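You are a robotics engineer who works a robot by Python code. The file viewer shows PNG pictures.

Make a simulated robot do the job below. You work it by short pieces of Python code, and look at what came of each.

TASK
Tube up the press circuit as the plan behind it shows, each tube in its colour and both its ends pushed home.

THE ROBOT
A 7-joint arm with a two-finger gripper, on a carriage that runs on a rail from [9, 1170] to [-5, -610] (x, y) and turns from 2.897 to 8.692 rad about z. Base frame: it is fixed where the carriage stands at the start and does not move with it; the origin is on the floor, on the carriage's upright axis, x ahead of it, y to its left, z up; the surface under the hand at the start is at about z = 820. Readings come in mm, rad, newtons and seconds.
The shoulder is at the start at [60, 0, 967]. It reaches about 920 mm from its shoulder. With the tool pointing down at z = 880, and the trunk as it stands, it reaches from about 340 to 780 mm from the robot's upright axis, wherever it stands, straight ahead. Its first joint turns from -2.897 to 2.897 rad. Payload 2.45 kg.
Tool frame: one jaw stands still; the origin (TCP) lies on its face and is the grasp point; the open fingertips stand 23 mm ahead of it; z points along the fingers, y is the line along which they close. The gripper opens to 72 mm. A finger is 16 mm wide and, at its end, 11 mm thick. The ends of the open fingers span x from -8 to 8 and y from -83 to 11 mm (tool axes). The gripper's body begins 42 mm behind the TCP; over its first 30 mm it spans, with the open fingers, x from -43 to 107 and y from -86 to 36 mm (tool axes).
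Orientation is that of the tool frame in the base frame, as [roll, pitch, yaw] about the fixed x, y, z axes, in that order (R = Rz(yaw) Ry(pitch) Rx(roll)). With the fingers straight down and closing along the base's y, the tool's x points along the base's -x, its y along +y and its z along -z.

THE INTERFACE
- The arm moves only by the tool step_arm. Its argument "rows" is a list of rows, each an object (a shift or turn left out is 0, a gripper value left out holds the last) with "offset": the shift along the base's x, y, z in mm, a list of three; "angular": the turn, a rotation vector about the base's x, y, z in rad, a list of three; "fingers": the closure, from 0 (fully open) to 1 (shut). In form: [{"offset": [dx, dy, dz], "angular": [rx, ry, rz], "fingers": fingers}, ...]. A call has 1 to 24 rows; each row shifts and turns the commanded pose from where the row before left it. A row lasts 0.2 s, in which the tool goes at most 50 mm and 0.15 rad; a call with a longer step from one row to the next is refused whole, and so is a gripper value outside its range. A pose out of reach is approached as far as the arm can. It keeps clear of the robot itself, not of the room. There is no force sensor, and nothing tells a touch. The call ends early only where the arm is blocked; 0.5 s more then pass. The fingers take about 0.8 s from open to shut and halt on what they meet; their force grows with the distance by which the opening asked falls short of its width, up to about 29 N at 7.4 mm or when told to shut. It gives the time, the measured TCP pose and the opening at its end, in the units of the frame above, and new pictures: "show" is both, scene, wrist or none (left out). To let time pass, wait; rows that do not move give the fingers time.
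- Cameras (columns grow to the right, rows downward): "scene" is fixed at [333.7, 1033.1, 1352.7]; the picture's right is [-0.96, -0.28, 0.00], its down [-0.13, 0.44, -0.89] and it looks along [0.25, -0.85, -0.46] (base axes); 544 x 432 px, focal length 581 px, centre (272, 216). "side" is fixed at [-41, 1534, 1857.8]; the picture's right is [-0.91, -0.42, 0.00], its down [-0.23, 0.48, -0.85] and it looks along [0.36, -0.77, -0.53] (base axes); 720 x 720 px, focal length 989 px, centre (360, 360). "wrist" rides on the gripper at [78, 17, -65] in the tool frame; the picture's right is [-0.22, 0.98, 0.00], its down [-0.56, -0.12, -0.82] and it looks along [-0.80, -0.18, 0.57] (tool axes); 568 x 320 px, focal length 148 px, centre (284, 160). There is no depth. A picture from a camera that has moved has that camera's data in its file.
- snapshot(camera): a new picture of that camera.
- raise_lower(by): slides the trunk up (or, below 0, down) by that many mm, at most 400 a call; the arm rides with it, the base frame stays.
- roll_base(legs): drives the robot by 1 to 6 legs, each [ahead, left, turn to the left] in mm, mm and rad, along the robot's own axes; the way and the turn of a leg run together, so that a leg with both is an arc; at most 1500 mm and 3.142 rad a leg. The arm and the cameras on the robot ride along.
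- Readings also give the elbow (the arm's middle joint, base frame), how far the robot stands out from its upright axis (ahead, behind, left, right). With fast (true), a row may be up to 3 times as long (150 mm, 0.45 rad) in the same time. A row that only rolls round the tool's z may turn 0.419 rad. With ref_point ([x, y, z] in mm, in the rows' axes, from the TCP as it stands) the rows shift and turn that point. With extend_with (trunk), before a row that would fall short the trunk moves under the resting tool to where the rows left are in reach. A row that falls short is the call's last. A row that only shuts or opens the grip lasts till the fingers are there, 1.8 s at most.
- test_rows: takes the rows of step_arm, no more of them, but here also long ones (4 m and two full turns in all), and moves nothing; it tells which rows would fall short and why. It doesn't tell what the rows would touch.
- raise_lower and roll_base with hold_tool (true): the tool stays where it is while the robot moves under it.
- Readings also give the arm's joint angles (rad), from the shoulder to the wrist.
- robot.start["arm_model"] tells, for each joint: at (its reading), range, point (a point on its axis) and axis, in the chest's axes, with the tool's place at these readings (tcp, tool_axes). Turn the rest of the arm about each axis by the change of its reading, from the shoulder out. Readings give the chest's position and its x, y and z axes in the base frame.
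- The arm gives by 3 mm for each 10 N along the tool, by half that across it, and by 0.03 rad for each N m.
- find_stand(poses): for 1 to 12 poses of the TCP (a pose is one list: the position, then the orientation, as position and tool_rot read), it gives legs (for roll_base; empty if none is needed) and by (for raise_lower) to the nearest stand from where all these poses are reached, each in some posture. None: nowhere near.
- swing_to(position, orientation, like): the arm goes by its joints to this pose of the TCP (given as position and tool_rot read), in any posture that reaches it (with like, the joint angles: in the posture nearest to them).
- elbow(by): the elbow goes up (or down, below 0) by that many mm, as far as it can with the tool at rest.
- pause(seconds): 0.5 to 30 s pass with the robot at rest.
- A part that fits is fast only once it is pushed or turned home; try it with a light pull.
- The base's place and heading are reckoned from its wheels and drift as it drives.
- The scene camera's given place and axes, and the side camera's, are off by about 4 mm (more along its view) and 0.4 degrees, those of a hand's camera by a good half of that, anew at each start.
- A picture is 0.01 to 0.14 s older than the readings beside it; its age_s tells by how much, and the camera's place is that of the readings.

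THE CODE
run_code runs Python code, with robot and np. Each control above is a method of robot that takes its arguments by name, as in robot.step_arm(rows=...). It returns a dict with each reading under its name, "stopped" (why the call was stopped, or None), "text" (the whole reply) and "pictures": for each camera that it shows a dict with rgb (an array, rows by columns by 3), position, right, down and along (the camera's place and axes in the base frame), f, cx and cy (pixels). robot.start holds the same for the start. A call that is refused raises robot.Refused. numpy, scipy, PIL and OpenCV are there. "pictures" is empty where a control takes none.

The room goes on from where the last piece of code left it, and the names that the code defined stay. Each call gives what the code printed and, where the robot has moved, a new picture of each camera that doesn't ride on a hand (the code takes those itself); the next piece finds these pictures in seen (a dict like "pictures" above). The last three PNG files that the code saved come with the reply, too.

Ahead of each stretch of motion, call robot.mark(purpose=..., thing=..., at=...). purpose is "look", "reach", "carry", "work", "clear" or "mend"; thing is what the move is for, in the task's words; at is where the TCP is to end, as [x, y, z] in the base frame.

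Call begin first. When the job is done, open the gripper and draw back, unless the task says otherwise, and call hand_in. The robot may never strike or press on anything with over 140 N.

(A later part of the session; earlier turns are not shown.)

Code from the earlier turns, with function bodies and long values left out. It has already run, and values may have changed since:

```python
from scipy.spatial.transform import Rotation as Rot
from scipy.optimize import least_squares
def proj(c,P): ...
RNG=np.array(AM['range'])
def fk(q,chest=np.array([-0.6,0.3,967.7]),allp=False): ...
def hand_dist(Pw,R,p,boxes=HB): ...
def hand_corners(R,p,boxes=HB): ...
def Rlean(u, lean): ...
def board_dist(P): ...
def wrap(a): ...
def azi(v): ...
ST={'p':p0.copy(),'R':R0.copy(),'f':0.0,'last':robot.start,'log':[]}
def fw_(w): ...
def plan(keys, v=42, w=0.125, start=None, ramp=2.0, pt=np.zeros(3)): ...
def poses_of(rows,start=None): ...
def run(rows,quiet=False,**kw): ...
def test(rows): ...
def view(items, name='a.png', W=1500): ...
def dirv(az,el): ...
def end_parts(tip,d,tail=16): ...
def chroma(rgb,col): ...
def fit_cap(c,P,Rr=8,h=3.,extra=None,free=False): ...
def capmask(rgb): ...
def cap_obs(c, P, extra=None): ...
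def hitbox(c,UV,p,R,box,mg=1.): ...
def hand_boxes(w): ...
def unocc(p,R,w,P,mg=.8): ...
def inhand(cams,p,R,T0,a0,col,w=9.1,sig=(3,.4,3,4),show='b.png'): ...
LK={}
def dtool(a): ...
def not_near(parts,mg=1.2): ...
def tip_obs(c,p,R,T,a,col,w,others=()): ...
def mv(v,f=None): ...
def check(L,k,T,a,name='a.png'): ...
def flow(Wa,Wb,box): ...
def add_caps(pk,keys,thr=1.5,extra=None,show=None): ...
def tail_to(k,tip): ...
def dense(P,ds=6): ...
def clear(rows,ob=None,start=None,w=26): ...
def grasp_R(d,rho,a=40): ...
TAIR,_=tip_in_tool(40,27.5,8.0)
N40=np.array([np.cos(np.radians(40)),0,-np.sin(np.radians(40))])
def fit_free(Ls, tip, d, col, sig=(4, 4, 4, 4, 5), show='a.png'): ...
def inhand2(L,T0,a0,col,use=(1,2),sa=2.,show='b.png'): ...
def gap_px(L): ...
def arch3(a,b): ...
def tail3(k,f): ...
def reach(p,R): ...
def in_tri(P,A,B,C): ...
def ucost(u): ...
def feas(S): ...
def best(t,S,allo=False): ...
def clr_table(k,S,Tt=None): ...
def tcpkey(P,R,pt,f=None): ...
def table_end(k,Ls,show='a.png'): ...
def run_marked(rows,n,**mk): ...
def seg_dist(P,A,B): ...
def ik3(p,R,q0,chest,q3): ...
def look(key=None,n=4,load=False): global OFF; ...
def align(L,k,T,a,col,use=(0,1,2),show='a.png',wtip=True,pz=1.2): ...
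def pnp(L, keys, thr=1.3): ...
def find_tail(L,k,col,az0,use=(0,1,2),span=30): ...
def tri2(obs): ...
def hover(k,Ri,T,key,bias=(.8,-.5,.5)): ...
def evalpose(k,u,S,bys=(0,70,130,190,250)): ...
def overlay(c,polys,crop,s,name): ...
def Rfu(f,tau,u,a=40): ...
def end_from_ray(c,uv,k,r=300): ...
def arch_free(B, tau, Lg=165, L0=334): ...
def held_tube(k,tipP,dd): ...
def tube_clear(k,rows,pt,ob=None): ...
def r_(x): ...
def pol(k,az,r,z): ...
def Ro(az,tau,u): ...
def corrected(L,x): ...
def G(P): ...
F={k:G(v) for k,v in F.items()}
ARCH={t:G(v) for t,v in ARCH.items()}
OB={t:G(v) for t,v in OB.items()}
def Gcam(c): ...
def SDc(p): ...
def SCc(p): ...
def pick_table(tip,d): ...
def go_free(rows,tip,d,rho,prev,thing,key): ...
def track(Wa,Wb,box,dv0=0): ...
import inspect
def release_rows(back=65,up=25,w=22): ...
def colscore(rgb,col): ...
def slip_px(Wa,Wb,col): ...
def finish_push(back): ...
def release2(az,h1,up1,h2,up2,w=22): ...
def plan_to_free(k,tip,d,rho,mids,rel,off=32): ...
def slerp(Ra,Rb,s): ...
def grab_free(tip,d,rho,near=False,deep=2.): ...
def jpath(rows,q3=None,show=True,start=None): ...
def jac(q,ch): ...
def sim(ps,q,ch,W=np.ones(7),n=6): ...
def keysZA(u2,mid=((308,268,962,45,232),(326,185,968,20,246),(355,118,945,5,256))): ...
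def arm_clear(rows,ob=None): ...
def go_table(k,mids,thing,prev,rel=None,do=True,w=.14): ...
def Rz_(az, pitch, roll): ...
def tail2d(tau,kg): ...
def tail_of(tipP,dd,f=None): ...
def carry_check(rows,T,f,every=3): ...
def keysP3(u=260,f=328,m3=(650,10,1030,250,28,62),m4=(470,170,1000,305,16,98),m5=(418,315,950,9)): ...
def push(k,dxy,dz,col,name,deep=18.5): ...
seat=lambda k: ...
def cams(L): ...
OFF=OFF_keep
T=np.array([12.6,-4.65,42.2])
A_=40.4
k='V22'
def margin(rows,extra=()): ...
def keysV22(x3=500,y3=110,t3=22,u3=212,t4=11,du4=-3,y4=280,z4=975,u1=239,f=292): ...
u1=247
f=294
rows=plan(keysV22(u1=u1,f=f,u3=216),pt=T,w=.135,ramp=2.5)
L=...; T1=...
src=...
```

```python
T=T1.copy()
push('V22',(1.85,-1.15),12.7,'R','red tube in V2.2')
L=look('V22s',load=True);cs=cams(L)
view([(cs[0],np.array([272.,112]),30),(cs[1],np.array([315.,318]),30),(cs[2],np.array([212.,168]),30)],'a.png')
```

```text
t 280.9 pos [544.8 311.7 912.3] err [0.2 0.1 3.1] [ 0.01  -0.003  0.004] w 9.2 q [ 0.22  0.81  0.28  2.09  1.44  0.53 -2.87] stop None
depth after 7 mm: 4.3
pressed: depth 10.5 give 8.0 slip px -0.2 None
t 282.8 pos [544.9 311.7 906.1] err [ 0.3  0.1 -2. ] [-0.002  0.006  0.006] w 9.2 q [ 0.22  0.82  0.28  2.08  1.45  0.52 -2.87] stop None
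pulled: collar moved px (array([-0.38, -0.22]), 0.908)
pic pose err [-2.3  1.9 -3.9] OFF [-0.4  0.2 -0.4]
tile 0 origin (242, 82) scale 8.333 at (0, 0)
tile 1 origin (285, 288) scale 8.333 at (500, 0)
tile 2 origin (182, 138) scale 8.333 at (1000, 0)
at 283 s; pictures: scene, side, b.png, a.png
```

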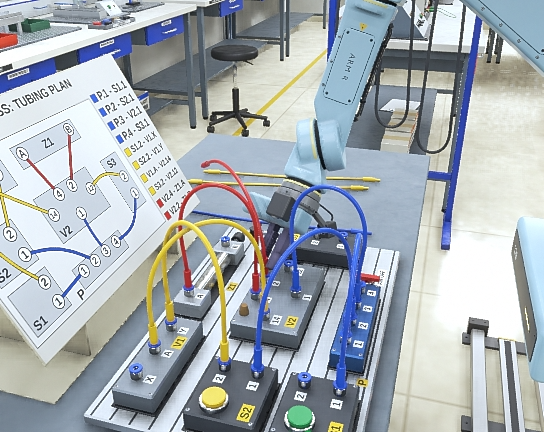

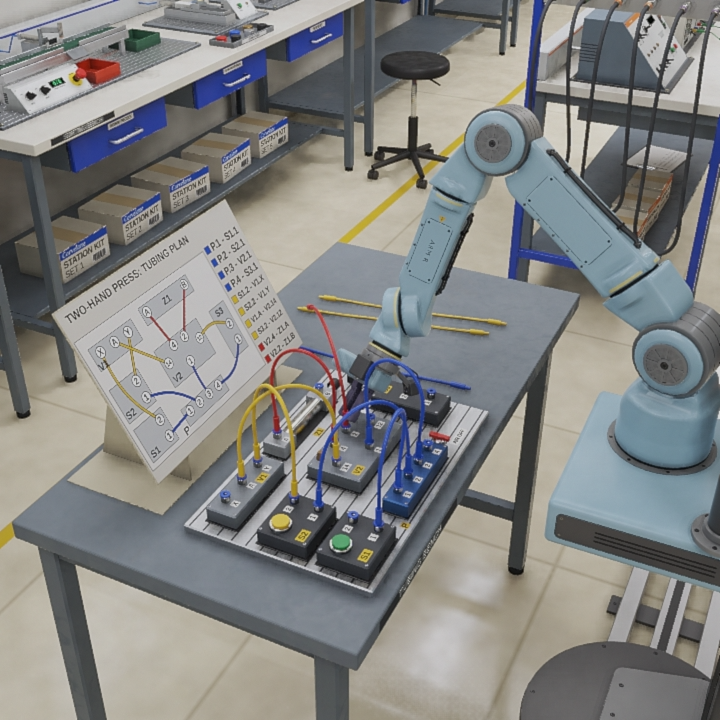

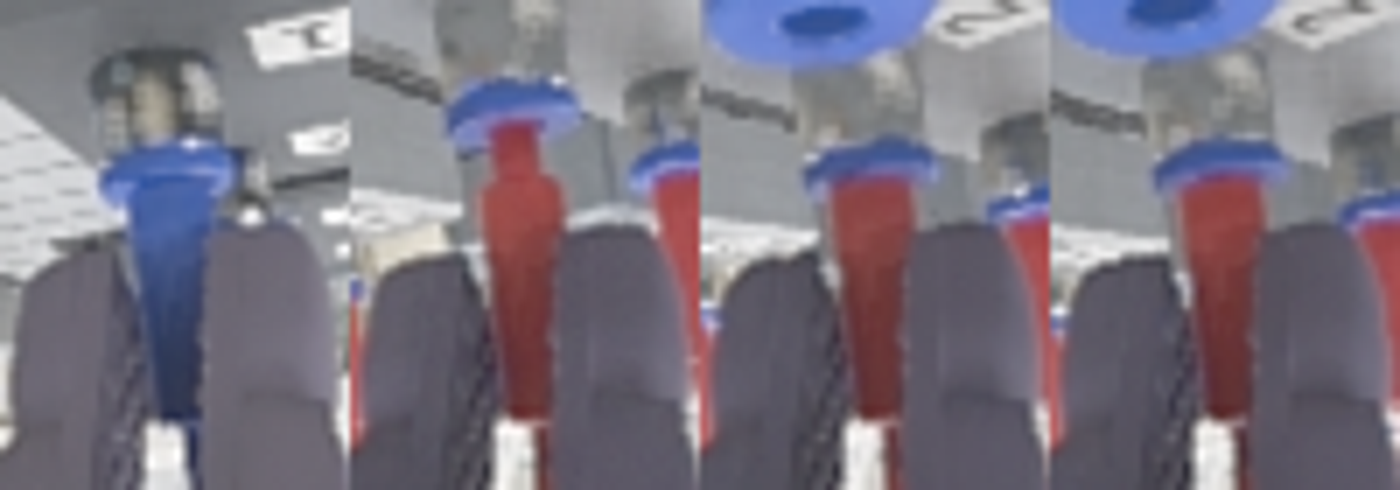

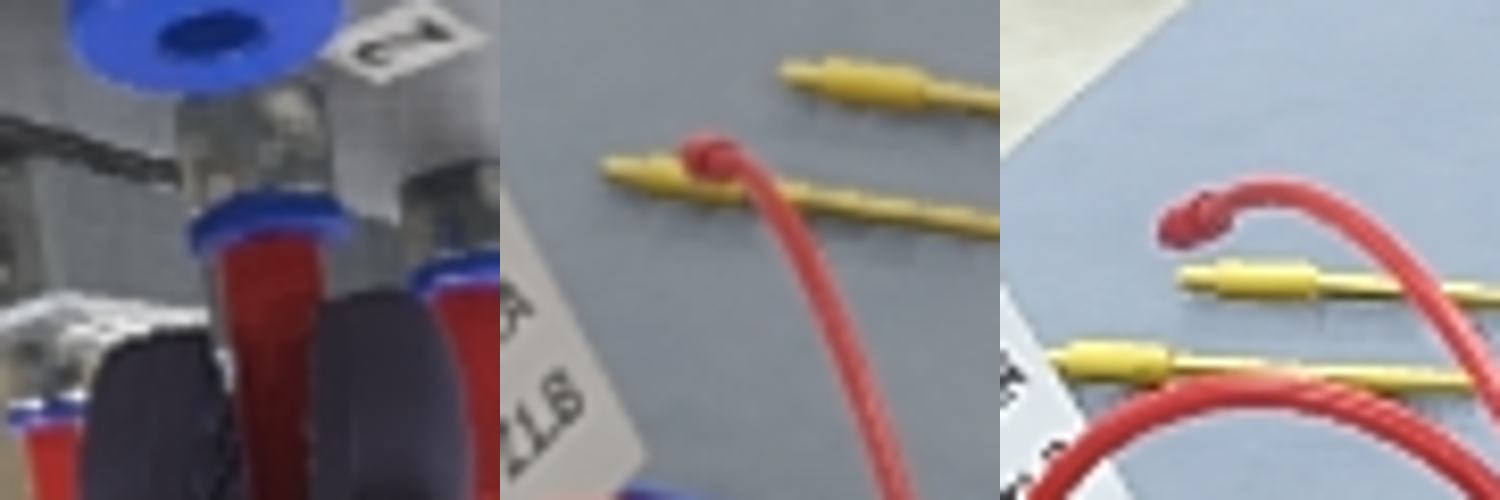

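```python
Pm=tri2([(cs[1],np.array([310.2,307.0])),(cs[2],np.array([205.6,164.5]))]);e=Pm-F['V22'];print(azi(e),np.linalg.norm(e[:2]))
d=dirv(azi(e),-27);tip=Pm+24.75*d
tip2,d2=fit_free([(L,1),(L,2)],tip,d,'R',sig=(4,4,4,3,3));print(tip,tip2,azi(d2))
def keysZB(k,az0,ug,u2):
    g=azi(F['ZB']-F[k]);m=lambda s:az0+wrap(g-az0)*s
    return [(pol(k,m(.15),262,962),Ro(m(.15),42,ug+(u2-ug)*.3)),(pol(k,m(.55),190,958),Ro(m(.55),18,ug+(u2-ug)*.7)),(pol(k,m(.92),140,935),Ro(m(.92),4,u2)),(F['ZB']+[0,0,32],Rlean(u2,40))]
for rho in(-45,-60,-75):
    Rg=grasp_R(d,rho)
    rows,ok=plan_to_free('V22',tip,d,rho,[(np.array([555,170,985.]),slerp(ST['R'],Rg,.6))],(235,26,14,45,42),off=24)
    pe=poses_of(rows)[-1]
    for u2 in(225,240):
        rw=plan([(tip,Rg)]+keysZB('V22',azi(d),azi(d)+rho,u2)+[(F['ZB']-[0,0,12],Rlean(u2,40))],pt=TAIR,start=pe+(1.,));mg,o=margin(rows+rw);print('  rho',rho,'u2',u2,mg.round(2),o[-1].round(2),o[:,7].min().round())
```

```text
tri [734.4 112.1 948.4] [ 0.1  0.1 -0.1 -0. ]
309.99667764427465 280.8238072284955
end [742.7 107.8 942.6 309.7 -27.5] sd [1.03 2.09 1.07 1.47 0.7 ] rms 0.69
tile 0 origin (289, 288) scale 17.5 at (0, 0)
tile 1 origin (185, 145) scale 17.5 at (700, 0)
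[748.60174604  95.21220053 937.13375189] [742.67818507 107.76774773 942.60709753] 309.6564079042423
13 rows; clearance {1: (149, 0), 7: (89, 0), 6: (178, 0), 2: (122, 0), 9: (53, 0), 3: (38, 0), 'tail': (14, 0), 'board': 48, 'zmin': 890}
forearm clearance {1: (163, 2), 7: (128, 2), 6: (213, 0), 2: (136, 2), 9: (85, 2), 3: (58, 2), 'tail': (38, 1)} q end [ 0.    0.8  -0.25  1.74  2.06  0.25 -3.99] limit margin [ 2.51  1.24  2.28  0.35  0.8   2.25 -0.99] elbow z min 1341.0 max step 0.4
test: every row is in reach
tail [0, 0, 3, 5, 29, 53, 67, 71, 69, 66, 63, 60, 48, 31, 20, 17, 17]
  rho -45 u2 225 [ 2.15  1.04  1.7   0.35  0.34  2.25 -1.  ] [   0.6     1.02    0.72    1.88    2.48    0.     -3.55 1278.87] 1279.0
  rho -45 u2 240 [ 2.09  0.88  1.55  0.35  0.21  2.25 -1.  ] [   0.73    1.18    0.95    1.77    2.6    -0.34   -3.83 1225.71] 1226.0
13 rows; clearance {1: (149, 0), 7: (89, 0), 6: (178, 0), 2: (122, 0), 9: (53, 0), 3: (38, 0), 'tail': (13, 0), 'board': 55, 'zmin': 890}
forearm clearance {1: (163, 2), 7: (128, 2), 6: (213, 0), 2: (136, 2), 9: (85, 2), 3: (58, 2), 'tail': (38, 1)} q end [-0.08  0.84 -0.38  1.84  2.41  0.57 -4.25] limit margin [ 2.5   1.22  2.18  0.33  0.45  2.25 -1.24] elbow z min 1334.0 max step 0.28
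test: every row is in reach
tail [0, 0, 3, 5, 29, 52, 68, 71, 69, 67, 64, 62, 51, 37, 25, 18, 16]
  rho -60 u2 225 [ 2.19  1.04  1.75  0.33  0.42  2.25 -1.25] [   0.59    1.02    0.72    1.88    2.31    0.     -3.38 1278.96] 1279.0
  rho -60 u2 240 [ 2.07  0.85  1.49  0.33  0.34  2.25 -1.25] [   0.76    1.21    1.01    1.77    2.46   -0.38   -3.69 1213.68] 1214.0
13 rows; clearance {1: (149, 0), 7: (89, 0), 6: (178, 0), 2: (122, 0), 9: (53, 0), 3: (38, 0), 'tail': (13, 0), 'board': 56, 'zmin': 890}
forearm clearance {1: (163, 2), 7: (128, 2), 6: (213, 0), 2: (136, 2), 9: (85, 2), 3: (58, 2), 'tail': (38, 1)} q end [-0.07  0.88 -0.36  1.91  2.61  0.85 -4.37] limit margin [ 2.48  1.18  2.21  0.27  0.25  2.01 -1.37] elbow z min 1321.0 max step 0.27
test: every row is in reach
tail [0, 0, 3, 5, 29, 52, 71, 71, 70, 68, 66, 65, 57, 43, 28, 19, 16]
  rho -75 u2 225 [ 2.21  1.04  1.75  0.27  0.21  2.01 -1.37] [   0.59    1.02    0.72    1.88    2.37    0.     -3.44 1278.93] 1279.0
  rho -75 u2 240 [ 2.07  0.84  1.48  0.27  0.21  2.01 -1.37] [   0.76    1.22    1.01    1.77    2.44   -0.39   -3.68 1212.18] 1212.0
at 283 s; pictures: scene, side, a.png
```

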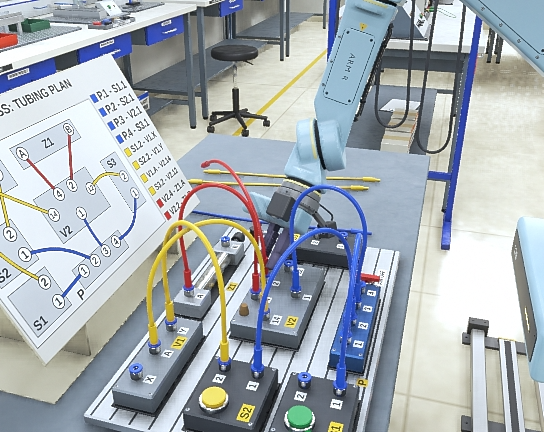

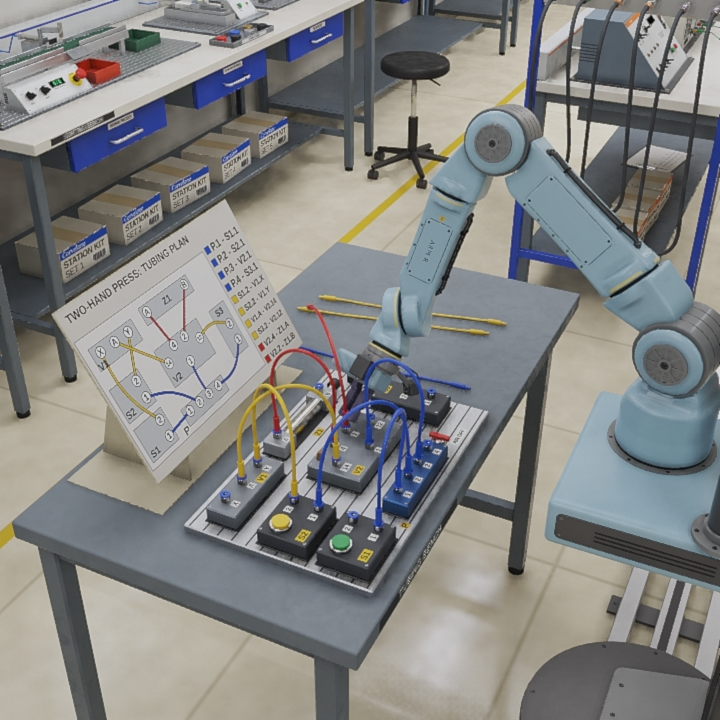

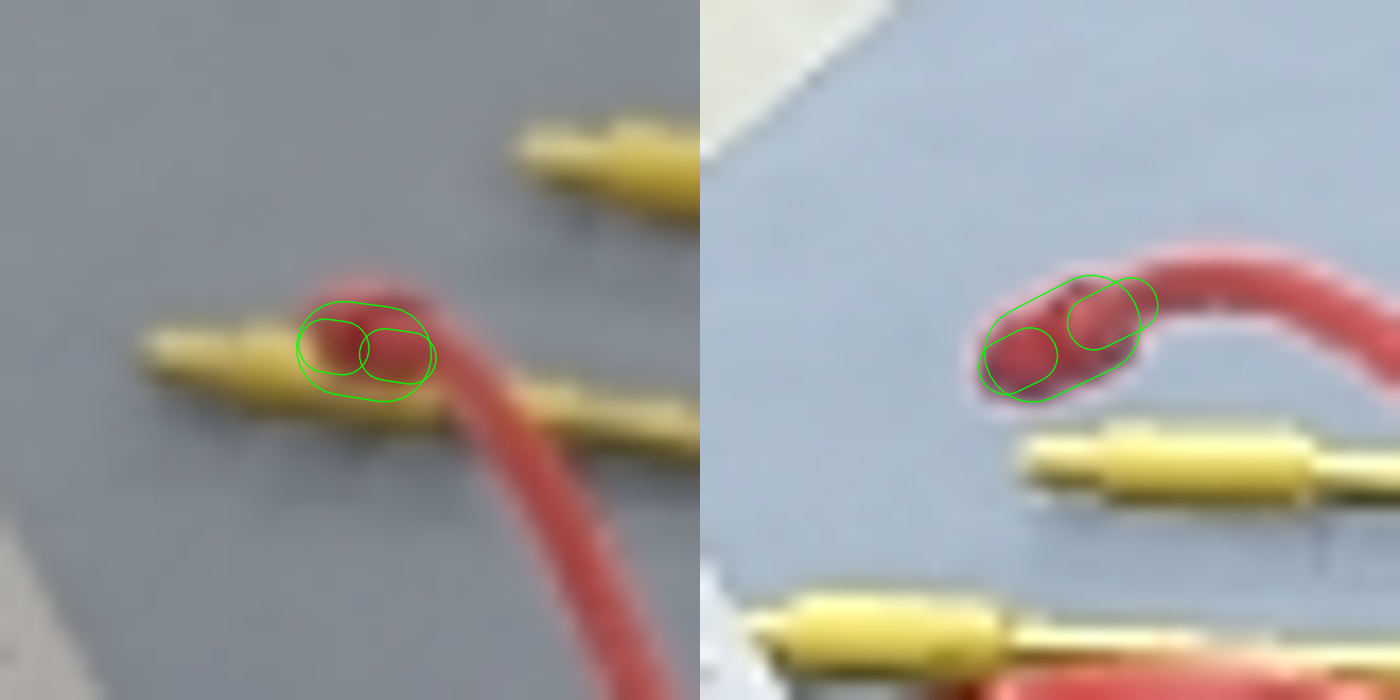

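```python
def sim(ps,q,ch,n=6,lim=True):
    out=[]
    for (a,Ra),(b,Rb) in zip(ps[:-1],ps[1:]):
        for s in np.arange(1,n+1)/n:
            p,R,J=jac(q,ch);e=np.r_[(a+(b-a)*s-p)/300,Rot.from_matrix(slerp(Ra,Rb,s)@R.T).as_rotvec()];w=np.ones(7)
            for it in range(3):
                dq=w*(J.T@np.linalg.solve((J*w)@J.T+1e-5*np.eye(6),e));bad=((q+dq<RNG[:,0])&(dq<0))|((q+dq>RNG[:,1])&(dq>0))
                if not(lim and bad.any()):break
                w[bad]=0
            q=q+dq
        out.append(np.r_[q,fk(q,ch,True)[2][3][2]])
    return np.array(out)
tip=np.array([746.,100,940.]);d=dirv(310,-27.5)
q0=np.array(ST['last']['joint angles']);ch=np.array(ST['last']['chest position'])
rho=-60;Rg=grasp_R(d,rho);rows,ok=plan_to_free('V22',tip,d,rho,[(np.array([555,170,985.]),slerp(ST['R'],Rg,.6))],(235,26,14,45,42),off=24)
ps=[(ST['p'],ST['R'])]+poses_of(rows);o=sim(ps,q0,ch,n=12);print(o.round(2))
print('self-motion at the retreat pose');p,R=ps[7];q=sim(ps[:8],q0,ch,lim=False)[-1,:7]
for q3 in np.arange(.3,1.25,.15):
    q=ik3(p,R,q,ch,q3);print(q.round(2),fk(q,ch,True)[2][3].round())
print('self-motion here');p,R=ps[3];q=q0.copy()
for q3 in np.arange(.3,1.25,.15):
    q=ik3(p,R,q,ch,q3);oo=sim(ps[3:],q,ch,lim=False);print(q.round(2),fk(q,ch,True)[2][3].round(),'-> q7 min',oo[:,6].min().round(2),oo[-1].round(2))
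```

```text
13 rows; clearance {1: (149, 0), 7: (89, 0), 6: (178, 0), 2: (122, 0), 9: (52, 0), 3: (38, 0), 'tail': (13, 0), 'board': 55, 'zmin': 890}
forearm clearance {1: (163, 2), 7: (128, 2), 6: (213, 0), 2: (136, 2), 9: (85, 2), 3: (58, 2), 'tail': (38, 1)} q end [ 0.81  1.06  0.96  1.85  0.92 -0.71 -2.8 ] limit margin [1.9  1.   1.48 0.33 1.37 2.15 0.  ] elbow z min 1269.0 max step 0.49
test: every row is in reach
tail [0, 0, 3, 5, 29, 51, 68, 72, 70, 67, 65, 62, 53, 38, 25, 18, 16]
[[   0.21    0.82    0.28    2.09    1.47    0.52   -2.89 1341.15]
 [   0.21    0.82    0.28    2.09    1.47    0.52   -2.89 1341.15]
 [   0.21    0.81    0.29    2.1     1.49    0.52   -2.91 1342.02]
 [   0.23    0.8     0.28    2.11    1.46    0.53   -2.9  1346.71]
 [   0.28    0.75    0.27    2.15    1.38    0.56   -2.87 1361.97]
 [   0.34    0.68    0.25    2.21    1.29    0.61   -2.85 1383.46]
 [   0.36    0.62    0.22    2.21    1.23    0.6    -2.85 1399.09]
 [   0.36    0.58    0.22    2.22    1.31    0.51   -2.93 1408.27]
 [   0.62    0.62    0.56    2.23    1.44    0.21   -3.   1401.89]
 [   0.91    0.79    0.99    2.23    1.34   -0.24   -2.83 1359.94]
 [   0.94    0.83    1.05    2.24    1.22   -0.39   -2.72 1349.71]
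 [   0.95    0.86    1.06    2.22    1.13   -0.52   -2.66 1340.59]
 [   0.93    0.9     1.04    2.17    1.06   -0.6    -2.66 1328.13]
 [   0.89    0.94    1.01    2.07    1.     -0.65   -2.7  1312.02]
 [   0.84    0.99    0.97    1.97    0.95   -0.68   -2.74 1293.78]
 [   0.81    1.03    0.95    1.88    0.92   -0.69   -2.77 1278.52]
 [   0.8     1.05    0.94    1.85    0.9    -0.69   -2.78 1273.1 ]]
self-motion at the retreat pose
[ 0.42  0.63  0.3   2.21  1.21  0.55 -2.81] [ 311.  101. 1397.]
[ 0.54  0.66  0.45  2.21  1.16  0.44 -2.73] [ 306.   74. 1391.]
[ 0.65  0.7   0.6   2.21  1.07  0.34 -2.6 ] [ 301.   45. 1381.]
[ 0.76  0.75  0.75  2.21  0.83  0.23 -2.33] [ 296.   14. 1367.]
[ 0.86  0.83  0.9   2.21  0.13  0.15 -1.62] [ 291.  -19. 1346.]
[ 0.95  0.93  1.05  2.21 -0.86  0.21 -0.7 ] [ 285.  -55. 1316.]
[ 1.02  1.06  1.2   2.21 -1.31  0.38 -0.38] [ 280.  -90. 1275.]
self-motion here
[ 0.22  0.82  0.3   2.1   1.49  0.51 -2.91] [ 377.  141. 1341.] -> q7 min -4.24 [  -0.08    0.83   -0.38    1.85    2.41    0.56   -4.24 1338.43]
[ 0.34  0.85  0.45  2.1   1.49  0.38 -2.88] [ 377.  108. 1332.] -> q7 min -4.29 [  -0.05    0.82   -0.33    1.85    2.45    0.54   -4.29 1340.82]
[ 0.45  0.9   0.6   2.1   1.48  0.24 -2.85] [ 375.   75. 1318.] -> q7 min -4.33 [  -0.02    0.81   -0.29    1.85    2.48    0.53   -4.33 1342.49]
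[ 0.55  0.97  0.75  2.1   1.39  0.09 -2.73] [ 374.   40. 1298.] -> q7 min -2.78 [   0.77    1.02    0.89    1.85    0.87   -0.66   -2.73 1281.68]
[ 0.65  1.05  0.9   2.1  -1.4   0.08  0.02] [ 371.    5. 1270.] -> q7 min -0.39 [   0.77    1.02    0.89    1.85   -2.61    0.66    0.08 1282.74]
[ 0.73  1.17  1.05  2.1  -1.62  0.27  0.08] [ 367.  -29. 1232.] -> q7 min -0.35 [   0.8     1.05    0.94    1.85   -2.6     0.69    0.   1273.09]
[ 0.8   1.31  1.2   2.1  -1.74  0.49  0.02] [ 362.  -59. 1182.] -> q7 min -0.31 [   0.84    1.1     1.02    1.85   -2.58    0.76   -0.11 1255.79]
at 283 s; pictures: scene, side
```

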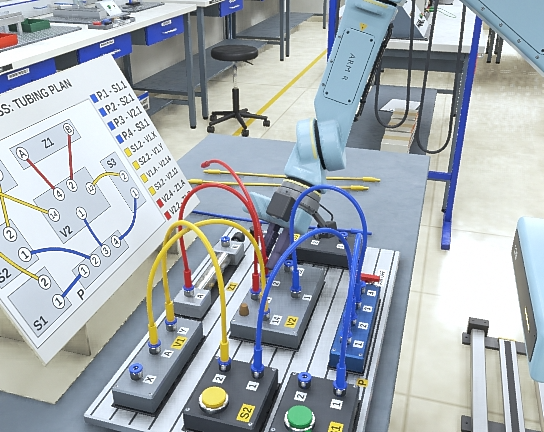

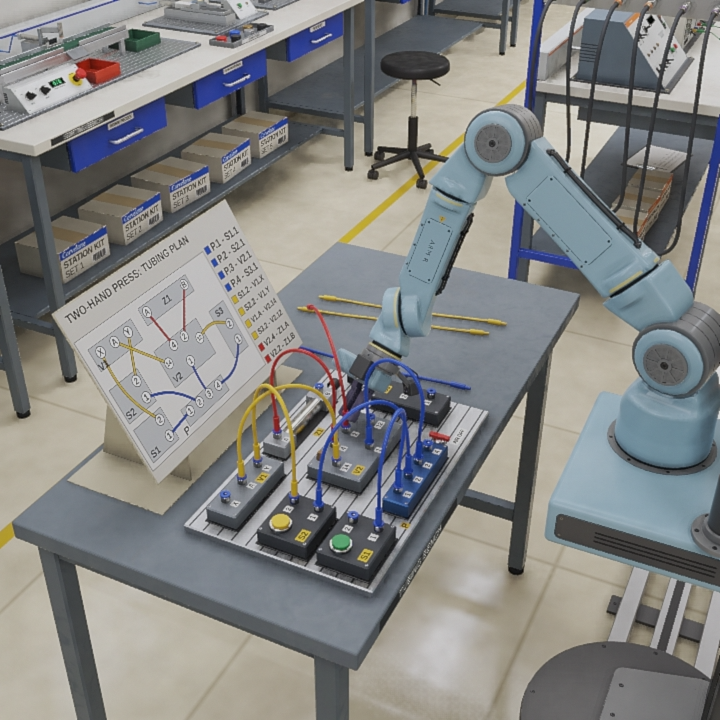

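```python
rho=-65;Rg=grasp_R(d,rho)
def plan_to_free(k,tip,d,rho,mids,rel,off=26,side=9):
    OB['tail']=tail_to(k,tip);Rg=grasp_R(d,rho);rows,st,keys=release2(*rel)
    keys=keys+mids+[tcpkey(tip+Rg@(N40*off+[0,side,0])-OFF,Rg,TAIR,fw_(26))]
    rr=rows+plan(keys,start=st);clear(rr[4:],start=poses_of(rr[:4])[-1],w=22);arm_clear(rr);t=test(rr)
    print('tail',[int(hand_dist(OB['tail'],R,p,hand_boxes(22)).min()-3) for p,R in poses_of(rr)]);return rr,('every' in t)
rows,ok=plan_to_free('V22',tip,d,rho,[(np.array([555,170,985.]),slerp(ST['R'],Rg,.6))],(235,26,14,45,42),off=28)
pe=poses_of(rows)[-1]
for u2 in(205,215,225,240):
    rw=plan([(tip,Rg)]+keysZB('V22',azi(d),azi(d)+rho,u2)+[(F['ZB']-[0,0,12],Rlean(u2,40))],pt=TAIR,start=pe+(1.,));mg,o=margin(rows+rw);print('u2',u2,o[len(rows):,6].min().round(2),o[-1].round(2),o[:,7].min().round())
if ok:
    robot.mark(purpose='clear',thing='red tube at V2.2',at=list(map(float,poses_of(rows[:7])[-1][0])))
    run(rows[:7],quiet=True);robot.mark(purpose='reach',thing='free end of red tube',at=list(map(float,tip-Rg@TAIR)))
    r=run(rows[7:12]);print(r['elbow'])
    if r['elbow'][2]>1200 and r['joint angles'][2]>.5:
        r=run(rows[12:]);print(r['elbow'])
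    L=look('R2free',n=3);view([(c,tip-20*d,h,end_parts(tip,d)) for c,h in zip(cams(L),(45,25,25))])
```

```text
13 rows; clearance {1: (149, 0), 7: (89, 0), 6: (178, 0), 2: (122, 0), 9: (52, 0), 3: (38, 0), 'tail': (13, 0), 'board': 61, 'zmin': 890}
forearm clearance {1: (163, 2), 7: (128, 2), 6: (213, 0), 2: (136, 2), 9: (85, 2), 3: (58, 2), 'tail': (38, 1)} q end [ 0.86  1.11  1.02  1.89  0.82 -0.79 -2.67] limit margin [1.87 0.95 1.43 0.31 1.35 2.07 0.03] elbow z min 1251.0 max step 0.76
test: every row is in reach
tail [0, 0, 3, 5, 29, 51, 69, 72, 70, 68, 65, 64, 55, 42, 30, 21, 19]
u2 205 -2.67 [   0.79    1.31    1.19    1.97    1.17   -0.78   -1.8  1179.19] 1179.0
u2 215 -2.68 [   0.79    1.25    1.11    1.93    1.25   -0.54   -2.11 1200.27] 1200.0
u2 225 -2.95 [   0.64    1.06    0.8     1.88    1.56   -0.08   -2.63 1266.01] 1249.0
u2 240 -2.97 [   0.2     0.9     0.1     1.77    1.11    0.69   -2.52 1312.02] 1250.0
t 287.1 pos [557.3 166.8 984.9] err [-1.1  0.3 -0. ] [ 0.001 -0.001  0.004] w 22.1 q [ 0.98  0.91  1.1   2.24  1.05 -0.58 -2.56] stop None
[275.4, -52.4, 1324.6]
t 288.6 pos [693.   97.5 963.2] err [ 1.  -0.2  0.3] [-0.001  0.004  0.003] w 25.8 q [ 0.84  1.09  0.97  1.89  0.79 -0.76 -2.64] stop None
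[332.4, -50.2, 1259.4]
pic pose err [ 0.4 -0.9 -1.4] OFF [-0.3  0.1 -0.4]
tile 0 origin (227, 84) scale 5.556 at (0, 0)
tile 1 origin (285, 282) scale 10.0 at (500, 0)
tile 2 origin (180, 139) scale 10.0 at (1000, 0)
at 289 s; pictures: scene, side, a.png
```

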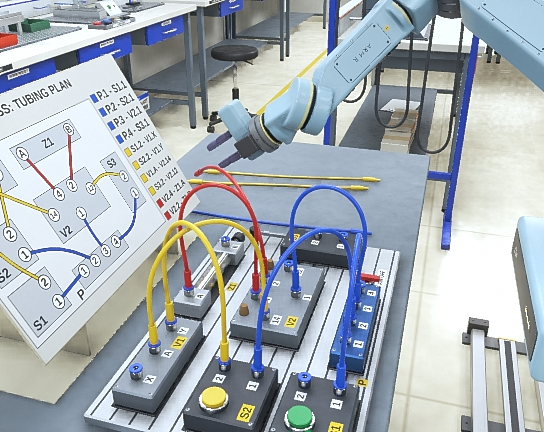

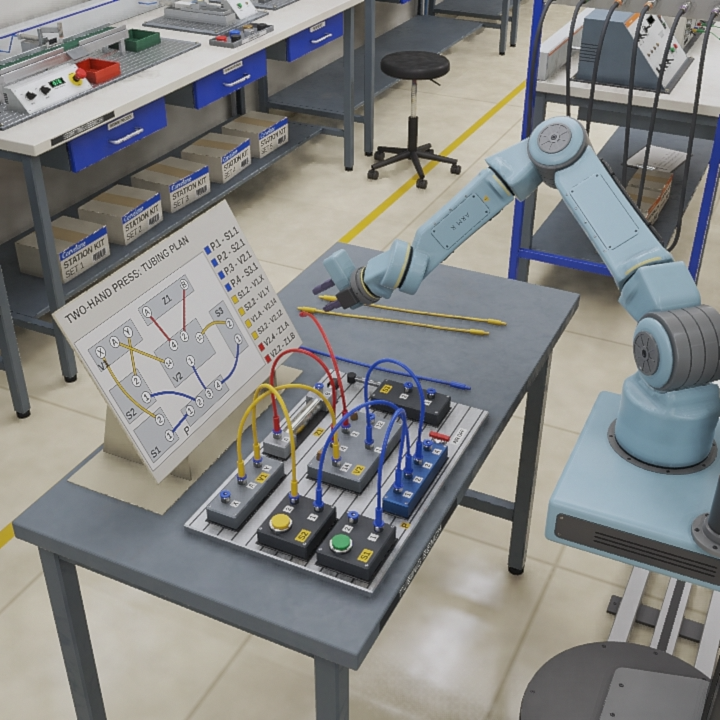

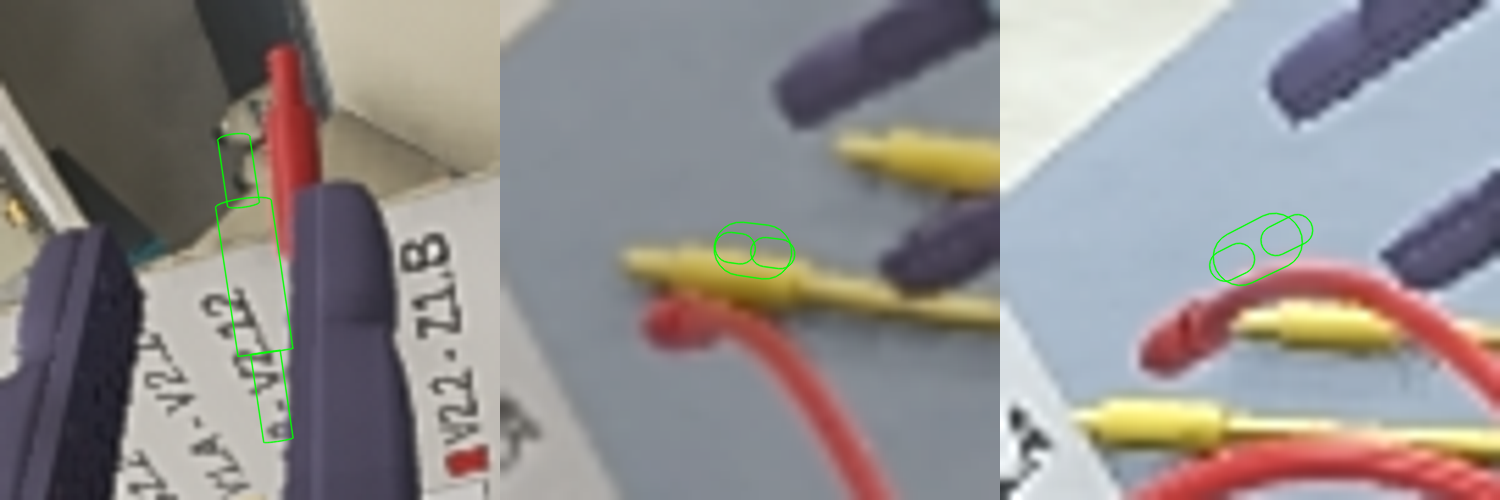

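```python
cs=cams(L)
def rr_(x):
    dd=dirv(x[3],x[4]);t=x[:3];m=t-24.75*dd
    return np.r_[proj(cs[0],t)[0]-[277.9,93.4],proj(cs[0],t-38*dd)[0][1]-130.3,proj(cs[1],m)[0]-[302.8,314.2],proj(cs[2],m)[0]-[198.3,172.5],(x[3]-azi(t-F['V22']))/1.,(x[4]+30)/4]
s=least_squares(rr_,np.r_[tip,313,-30]);print(s.x.round(1),s.fun.round(1))
tip,d=fit_free([(L,0),(L,1),(L,2)],s.x[:3],dirv(*s.x[3:]),'R',sig=(2,2,2,.3,3));print(tip,azi(d),np.linalg.norm((tip-F['V22'])[:2]))
Rg=grasp_R(d,rho);p=tip-Rg@(TAIR+3*N40);print('board',board_dist(hand_corners(Rg,p)).min().round(),'tip',board_dist(tip[None]).round())
p,R=L['pose'];print('tool',(R.T@(tip-p)).round(1),(R.T@d).round(3),'want',TAIR-N40*28-[0,9,0],p-ST['p'])
```

```text
[761.9 100.7 918.8 312.4 -31.7] [-0.3  0.8 -0.8  0.4 -0.   0.1  0.3 -0.2 -0.4]
end [761.   99.8 918.9 312.4 -30.9] sd [0.25 0.19 0.15 0.3  0.33] rms 0.66
tile 0 origin (247, 79) scale 7.576 at (0, 0)
tile 1 origin (283, 294) scale 12.5 at (500, 0)
tile 2 origin (179, 153) scale 12.5 at (1000, 0)
[760.96699804  99.80031922 918.86684572] 312.42751986829137 307.55997495315376
board 13.0 tip [35.]
tool [-6.6 -5.8 81. ] [0.597 0.038 0.801] want [ -5.6442296  -14.          56.92197438] [ 0.22181555 -0.2280301  -0.46074121]
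at 289 s; pictures: a.png
```

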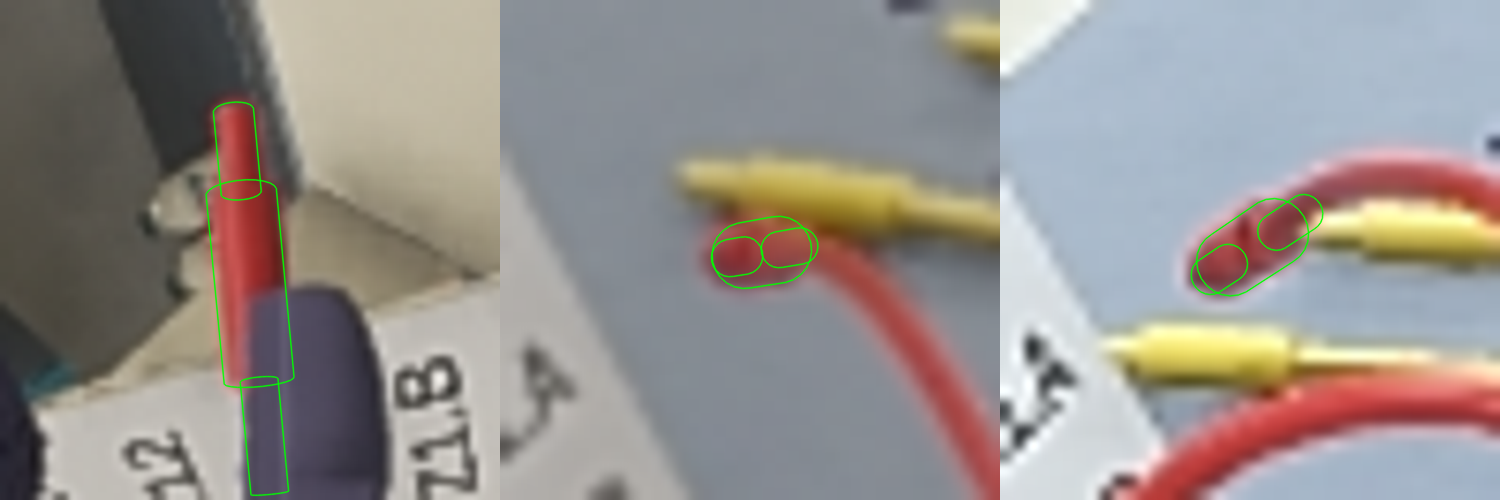

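```python
E=[np.array([737,135,882.])+np.array([.5,0,.866])*s for s in(0,40,80,120,200,300)]
view([(cs[0],np.array([310.,125]),70,[],E),(cs[1],np.array([290.,335]),30,[],E),(cs[2],np.array([190.,192]),30,[],E)],'a.png')
```

```text
tile 0 origin (240, 55) scale 3.571 at (0, 0)
tile 1 origin (260, 305) scale 8.333 at (500, 0)
tile 2 origin (160, 162) scale 8.333 at (1000, 0)
at 289 s; pictures: a.png
```

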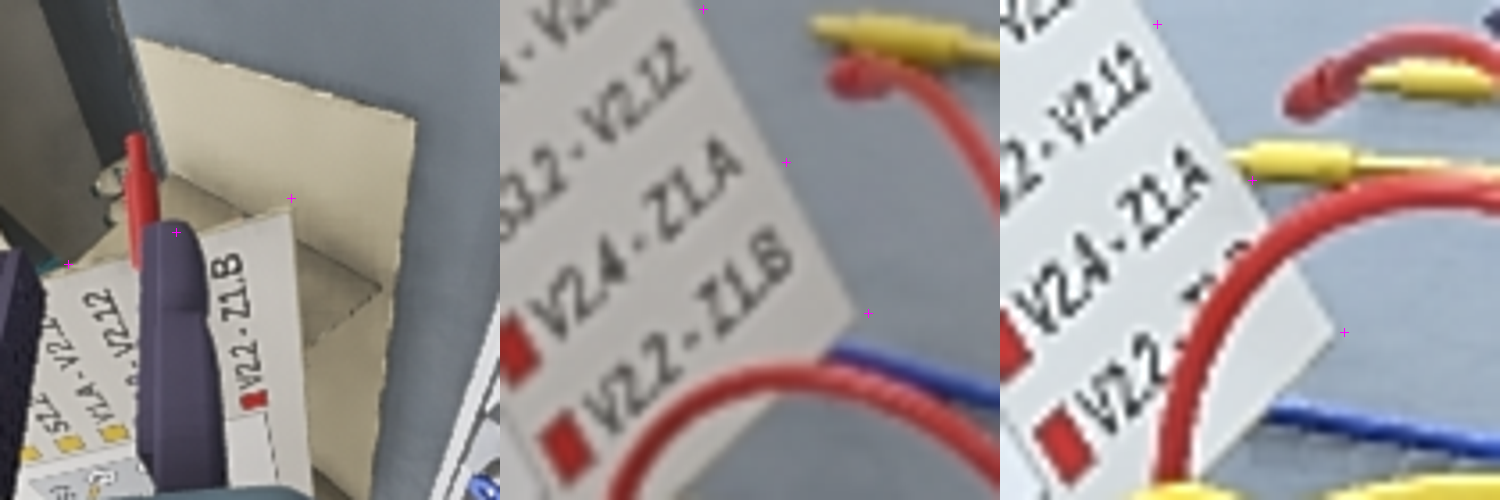

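```python
Rg=grasp_R(d,rho);g=tip-OFF-Rg@N40*2.5
rows=plan([(g+Rg@(N40*26+[0,6.5,0]),Rg),(g+Rg@(N40*12+[0,5.5,0]),Rg),(g+Rg@(N40*5+[0,4.5,0]),Rg),(g+Rg@[0,2,0],Rg)],pt=TAIR,v=16,ramp=1)
OB['tail']=tail_to('V22',tip);clear(rows);arm_clear(rows)
rows+=[mv(Rg@[0,-1,0],fw_(14)),mv([0,0,0],1)]
robot.mark(purpose='reach',thing='free end of red tube',at=list(map(float,g-Rg@TAIR)))
r=run(rows);assert 7.5<r['width']<10.5;OB.pop('tail')
L=look('R2grab',n=3);T1,nn=inhand2(L,TAIR+2.5*N40,40,'R',use=())
k='V22'
for u2 in(210,218,232,245):
  for dz in(0,):
    keys=[(pol(k,310,268,945),Ro(311,44,246)),(pol(k,313,195,955),Ro(313,20,(246+u2)/2)),(pol(k,317,142,935),Ro(317,4,u2)),(F['ZB']+[0,0,30],Rlean(u2,40))]
    rows=plan(keys,pt=T1);print(u2);clear(rows,w=10);arm_clear(rows+[mv([0,0,-14])]*3)
    Rr=Rlean(u2,40);pp=F['ZB']-[0,0,10.5]-Rr@T1;Ad=dense(ARCH[10]);far=np.linalg.norm(Ad-F['ZB'],axis=1)>60;print('  own',int(hand_dist(Ad[far],Rr,pp).min()-3),'fittings',hand_dist(np.array([F[j] for j in('S31','S32','V212')]),Rr,pp).round(),'zmin',hand_corners(Rr,pp)[:,2].min().round())
tube_clear(k,rows,T1)
```

```text
5 rows; clearance {1: (286, 0), 7: (254, 4), 6: (301, 4), 2: (263, 4), 9: (203, 4), 3: (185, 4), 'tail': (1, 4), 'board': 14, 'zmin': 914}
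forearm clearance {1: (311, 0), 7: (265, 4), 6: (310, 4), 2: (287, 4), 9: (208, 4), 3: (200, 4), 'tail': (42, 4)} q end [ 0.74  1.15  0.93  1.74  0.83 -0.63 -2.73] limit margin [2.03 0.91 1.6  0.7  2.03 2.14 0.27] elbow z min 1237.0 max step 0.08
t 290.4 pos [728.2 117.9 938.9] err [-0.7  0.5  0. ] [-0.001  0.002  0.   ] w 8.9 q [ 0.68  1.08  0.81  1.74  0.74 -0.56 -2.59] stop None
pic pose err [-0.4 -1.3 -0.7] OFF [-0.3  0.2 -0.3]
wrist tip px [270.32  98.06] [0.32 1.3 ] 0.27
wrist only: along, depth [-1.14 -0.43] [16.65 -4.5  36.72]
tile 0 origin (246, 94) scale 12.5 at (0, 0)
210
13 rows; clearance {1: (227, 12), 7: (169, 12), 6: (204, 12), 2: (200, 12), 9: (115, 12), 3: (115, 12), 'board': 15, 'zmin': 916}
forearm clearance {1: (230, 15), 7: (174, 15), 6: (230, 15), 2: (205, 15), 9: (124, 15), 3: (116, 15)} q end [ 0.73  1.2   1.03  1.94  1.09 -0.53 -1.83] limit margin [2.13 0.86 1.53 0.61 1.61 2.33 0.3 ] elbow z min 1222.0 max step 0.17
  own 5 fittings [55. 25. 67.] zmin 879.0
218
12 rows; clearance {1: (243, 11), 7: (173, 11), 6: (206, 11), 2: (217, 11), 9: (121, 11), 3: (128, 11), 'board': 15, 'zmin': 916}
forearm clearance {1: (245, 14), 7: (185, 14), 6: (238, 14), 2: (219, 14), 9: (135, 14), 3: (127, 14)} q end [ 0.72  1.16  0.96  1.91  1.19 -0.34 -2.11] limit margin [2.15 0.9  1.6  0.64 1.45 2.34 0.3 ] elbow z min 1236.0 max step 0.19
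  own 5 fittings [53. 23. 82.] zmin 879.0
232
11 rows; clearance {1: (261, 10), 7: (181, 10), 6: (207, 10), 2: (238, 10), 9: (129, 10), 3: (137, 10), 'board': 15, 'zmin': 916}
forearm clearance {1: (265, 13), 7: (202, 13), 6: (250, 13), 2: (239, 13), 9: (152, 13), 3: (147, 13)} q end [ 0.34  0.92  0.33  1.82  1.25  0.41 -2.48] limit margin [2.19 1.   1.77 0.73 1.61 2.33 0.28] elbow z min 1267.0 max step 0.21
  own 5 fittings [71. 31. 96.] zmin 879.0
245
11 rows; clearance {1: (268, 10), 7: (188, 10), 6: (209, 10), 2: (244, 10), 9: (132, 10), 3: (144, 10), 'board': 15, 'zmin': 916}
forearm clearance {1: (283, 13), 7: (217, 13), 6: (258, 13), 2: (257, 13), 9: (166, 12), 3: (164, 13)} q end [ 0.26  0.93  0.19  1.72  0.93  0.68 -2.45] limit margin [2.19 0.99 1.76 0.8  1.76 2.12 0.26] elbow z min 1267.0 max step 0.25
  own 5 fittings [ 99.  59. 109.] zmin 879.0
   {1: 170, 7: 83, 6: 162, 2: 149, 9: 38, 3: 50, 'top': 998}
   {1: 170, 7: 83, 6: 162, 2: 149, 9: 38, 3: 50, 'top': 1026}
   {1: 169, 7: 83, 6: 162, 2: 149, 9: 38, 3: 48, 'top': 1049}
   {1: 168, 7: 83, 6: 162, 2: 148, 9: 37, 3: 45, 'top': 1064}
   {1: 164, 7: 81, 6: 161, 2: 144, 9: 34, 3: 40, 'top': 1067}
   {1: 164, 7: 81, 6: 161, 2: 144, 9: 34, 3: 41, 'top': 1054}
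   {1: 164, 7: 81, 6: 161, 2: 144, 9: 34, 3: 41, 'top': 1054}
at 290 s; pictures: scene, side, b.png
```

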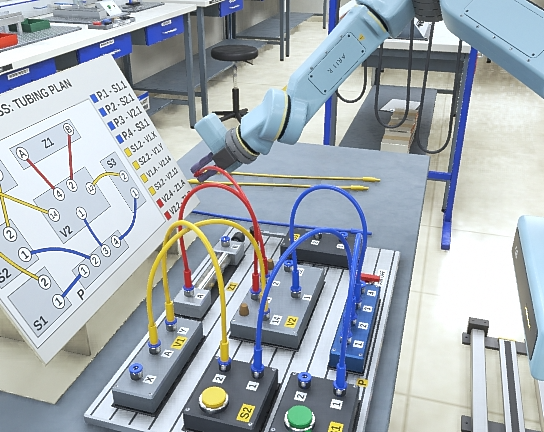

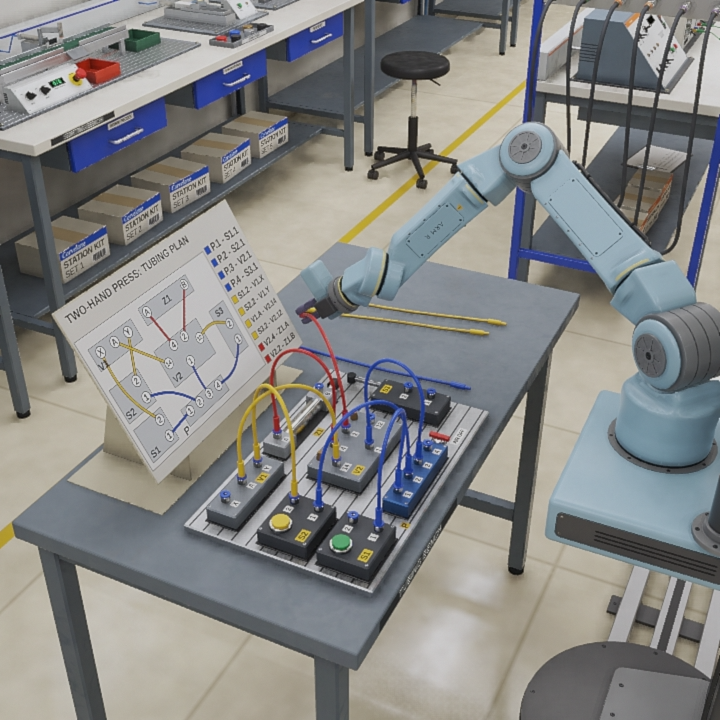

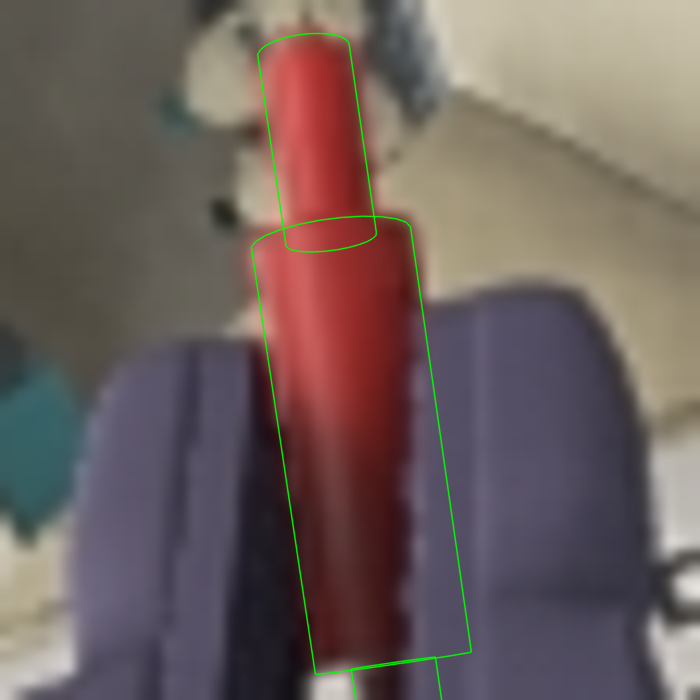

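```python
Lq=LK['R1free'];cq=cams(Lq);cs=cams(LK['R2pre'])
view([(cq[0],np.array([440.,130]),50),(cs[1],np.array([350.,380]),22),(cs[2],np.array([250.,235]),22)],'a.png')
```

```text
tile 0 origin (390, 80) scale 5.0 at (0, 0)
tile 1 origin (328, 358) scale 11.364 at (500, 0)
tile 2 origin (228, 213) scale 11.364 at (1000, 0)
at 290 s; pictures: a.png
```

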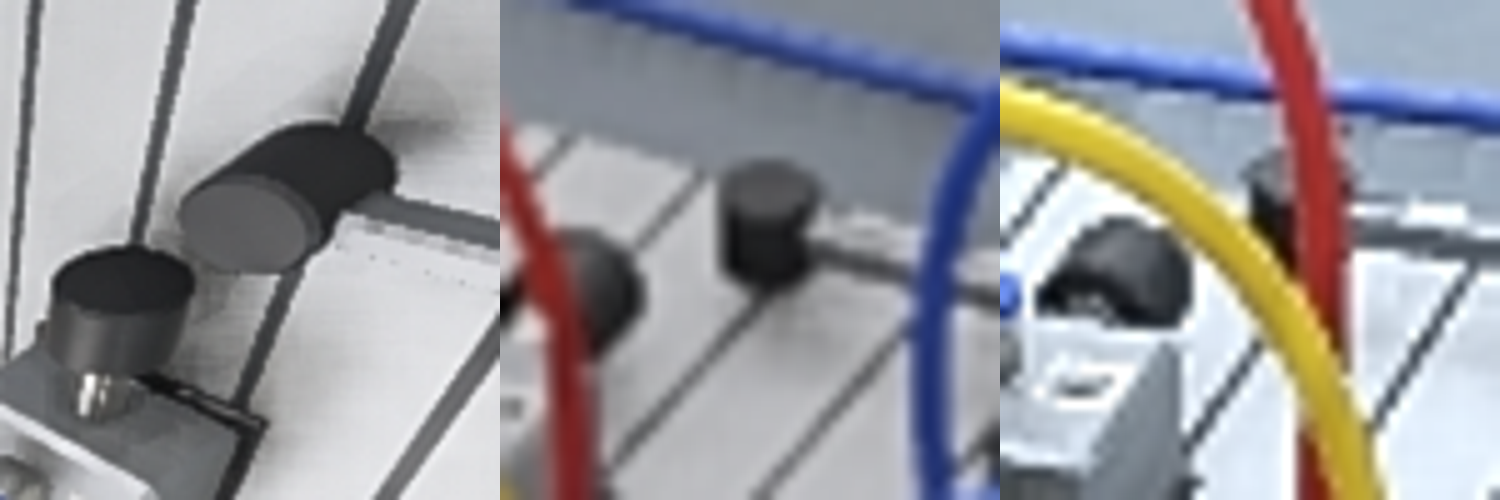

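```python
Pro=tri2([(cq[0],np.array([390+247/5,80+225/5])),(cs[1],np.array([328+270/11.364,358+190/11.364]))])
u2=245;Rr=Rlean(u2,40);pp=F['ZB']-[0,0,12]-Rr@T1
dd=hand_dist(np.array([Pro+dirv(a,0)*8 for a in range(0,360,45)]),Rr,pp).min();print('roller clearance',dd)
assert dd>12
keys=[(pol(k,310,268,945),Ro(311,44,246)),(pol(k,313,195,955),Ro(313,20,246)),(pol(k,317,142,930),Ro(317,4,u2)),(F['ZB']+[0,0,15]-OFF,Rlean(u2,40))]
rows=plan(keys,pt=T1,ramp=2.3);clear(rows,w=10);arm_clear(rows+[mv([0,0,-9])]*3)
if 'every' in test(rows):
    robot.mark(purpose='carry',thing='free end of red tube to Z1.B',at=list(map(float,poses_of(rows)[-1][0])))
    run(rows);L=look('ZBh');A_=40.;k='ZB'
    T,nn=inhand2(L,T1,40,'R')
    D=align(L,k,T,A_,'R',mapcap=())
    D=align(L,k,T,A_,'R')
```

```text
tri [625.9 156.2 853.6] [-0.1 -0.   0.3  0.2]
roller clearance 44.614606095803424
12 rows; clearance {1: (267, 11), 7: (189, 11), 6: (210, 11), 2: (244, 11), 9: (132, 11), 3: (144, 11), 'board': 15, 'zmin': 905}
forearm clearance {1: (283, 14), 7: (217, 14), 6: (259, 14), 2: (257, 14), 9: (166, 12), 3: (164, 14)} q end [ 0.26  0.93  0.19  1.72  0.93  0.68 -2.45] limit margin [2.18 0.99 1.76 0.8  1.77 2.13 0.27] elbow z min 1265.0 max step 0.26
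test: every row is in reach
t 293.1 pos [642.2 233.4 928.7] err [ 0.5  0.4 -0.4] [-0.001  0.002  0.005] w 8.9 q [ 0.31  0.88  0.25  1.72  0.82  0.67 -2.33] stop None
pic pose err [-2.   0.4  0.3] OFF [-0.3  0.2 -0.2]
wrist tip px [270.77  98.15] [0.37 0.06] 0.27
wrist only: along, depth [ 0.3  -1.24] [15.89 -4.5  37.75]
cam 1 depth, angle, along [-1.88  3.23 -1.07] [0.34 1.67 0.45] 0.48
cam 2 depth, angle, along [-1.55  4.65 -1.62] [0.4  2.2  0.44] 1.24
tile 0 origin (246, 93) scale 8.929 at (0, 0)
tile 1 origin (295, 348) scale 11.364 at (500, 0)
tile 2 origin (195, 193) scale 8.929 at (1000, 0)
cam 0 cap shift [-0.07 -0.63] 0.9 tip shift [ 0.11 -0.01] [0.05 0.11] 0.25
cam 1 cap shift [ 0.48 -0.2 ] 1.7 tip shift [-1.82 -0.6 ] [0.21 0.39] 0.39
cam 2 cap shift [-0.38  0.11] 1.6 tip shift [-1.39 -0.29] [0.17 0.35] 0.82
correction [-0.98 -1.3  -0.09] sd [0.19 0.28 0.32] res [-0.4  0.7 -2.2 -0.9  1.2 -1. ] tip->hole [ -1.21  -2.53 -14.99]
tile 0 origin (239, 59) scale 8.333 at (0, 0)
tile 1 origin (299, 362) scale 12.5 at (500, 0)
tile 2 origin (199, 208) scale 9.615 at (1000, 0)
cam 0 cap shift [-0.07 -0.63] 0.9 tip shift [ 0.11 -0.01] [0.05 0.11] 0.25
cam 1 cap shift [0. 0.] 0.0 tip shift [-1.82 -0.6 ] [0.21 0.39] 0.39
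cam 2 cap shift [0. 0.] 0.0 tip shift [-1.39 -0.29] [0.17 0.35] 0.82
correction [-0.96 -1.25 -0.11] sd [0.19 0.28 0.32] res [-0.5  0.7 -1.  -1.1 -0.  -0.8] tip->hole [ -1.2   -2.48 -15.01]
tile 0 origin (239, 59) scale 8.333 at (0, 0)
tile 1 origin (299, 362) scale 12.5 at (500, 0)
tile 2 origin (199, 208) scale 9.615 at (1000, 0)
at 293 s; pictures: scene, side, b.png, a.png
```

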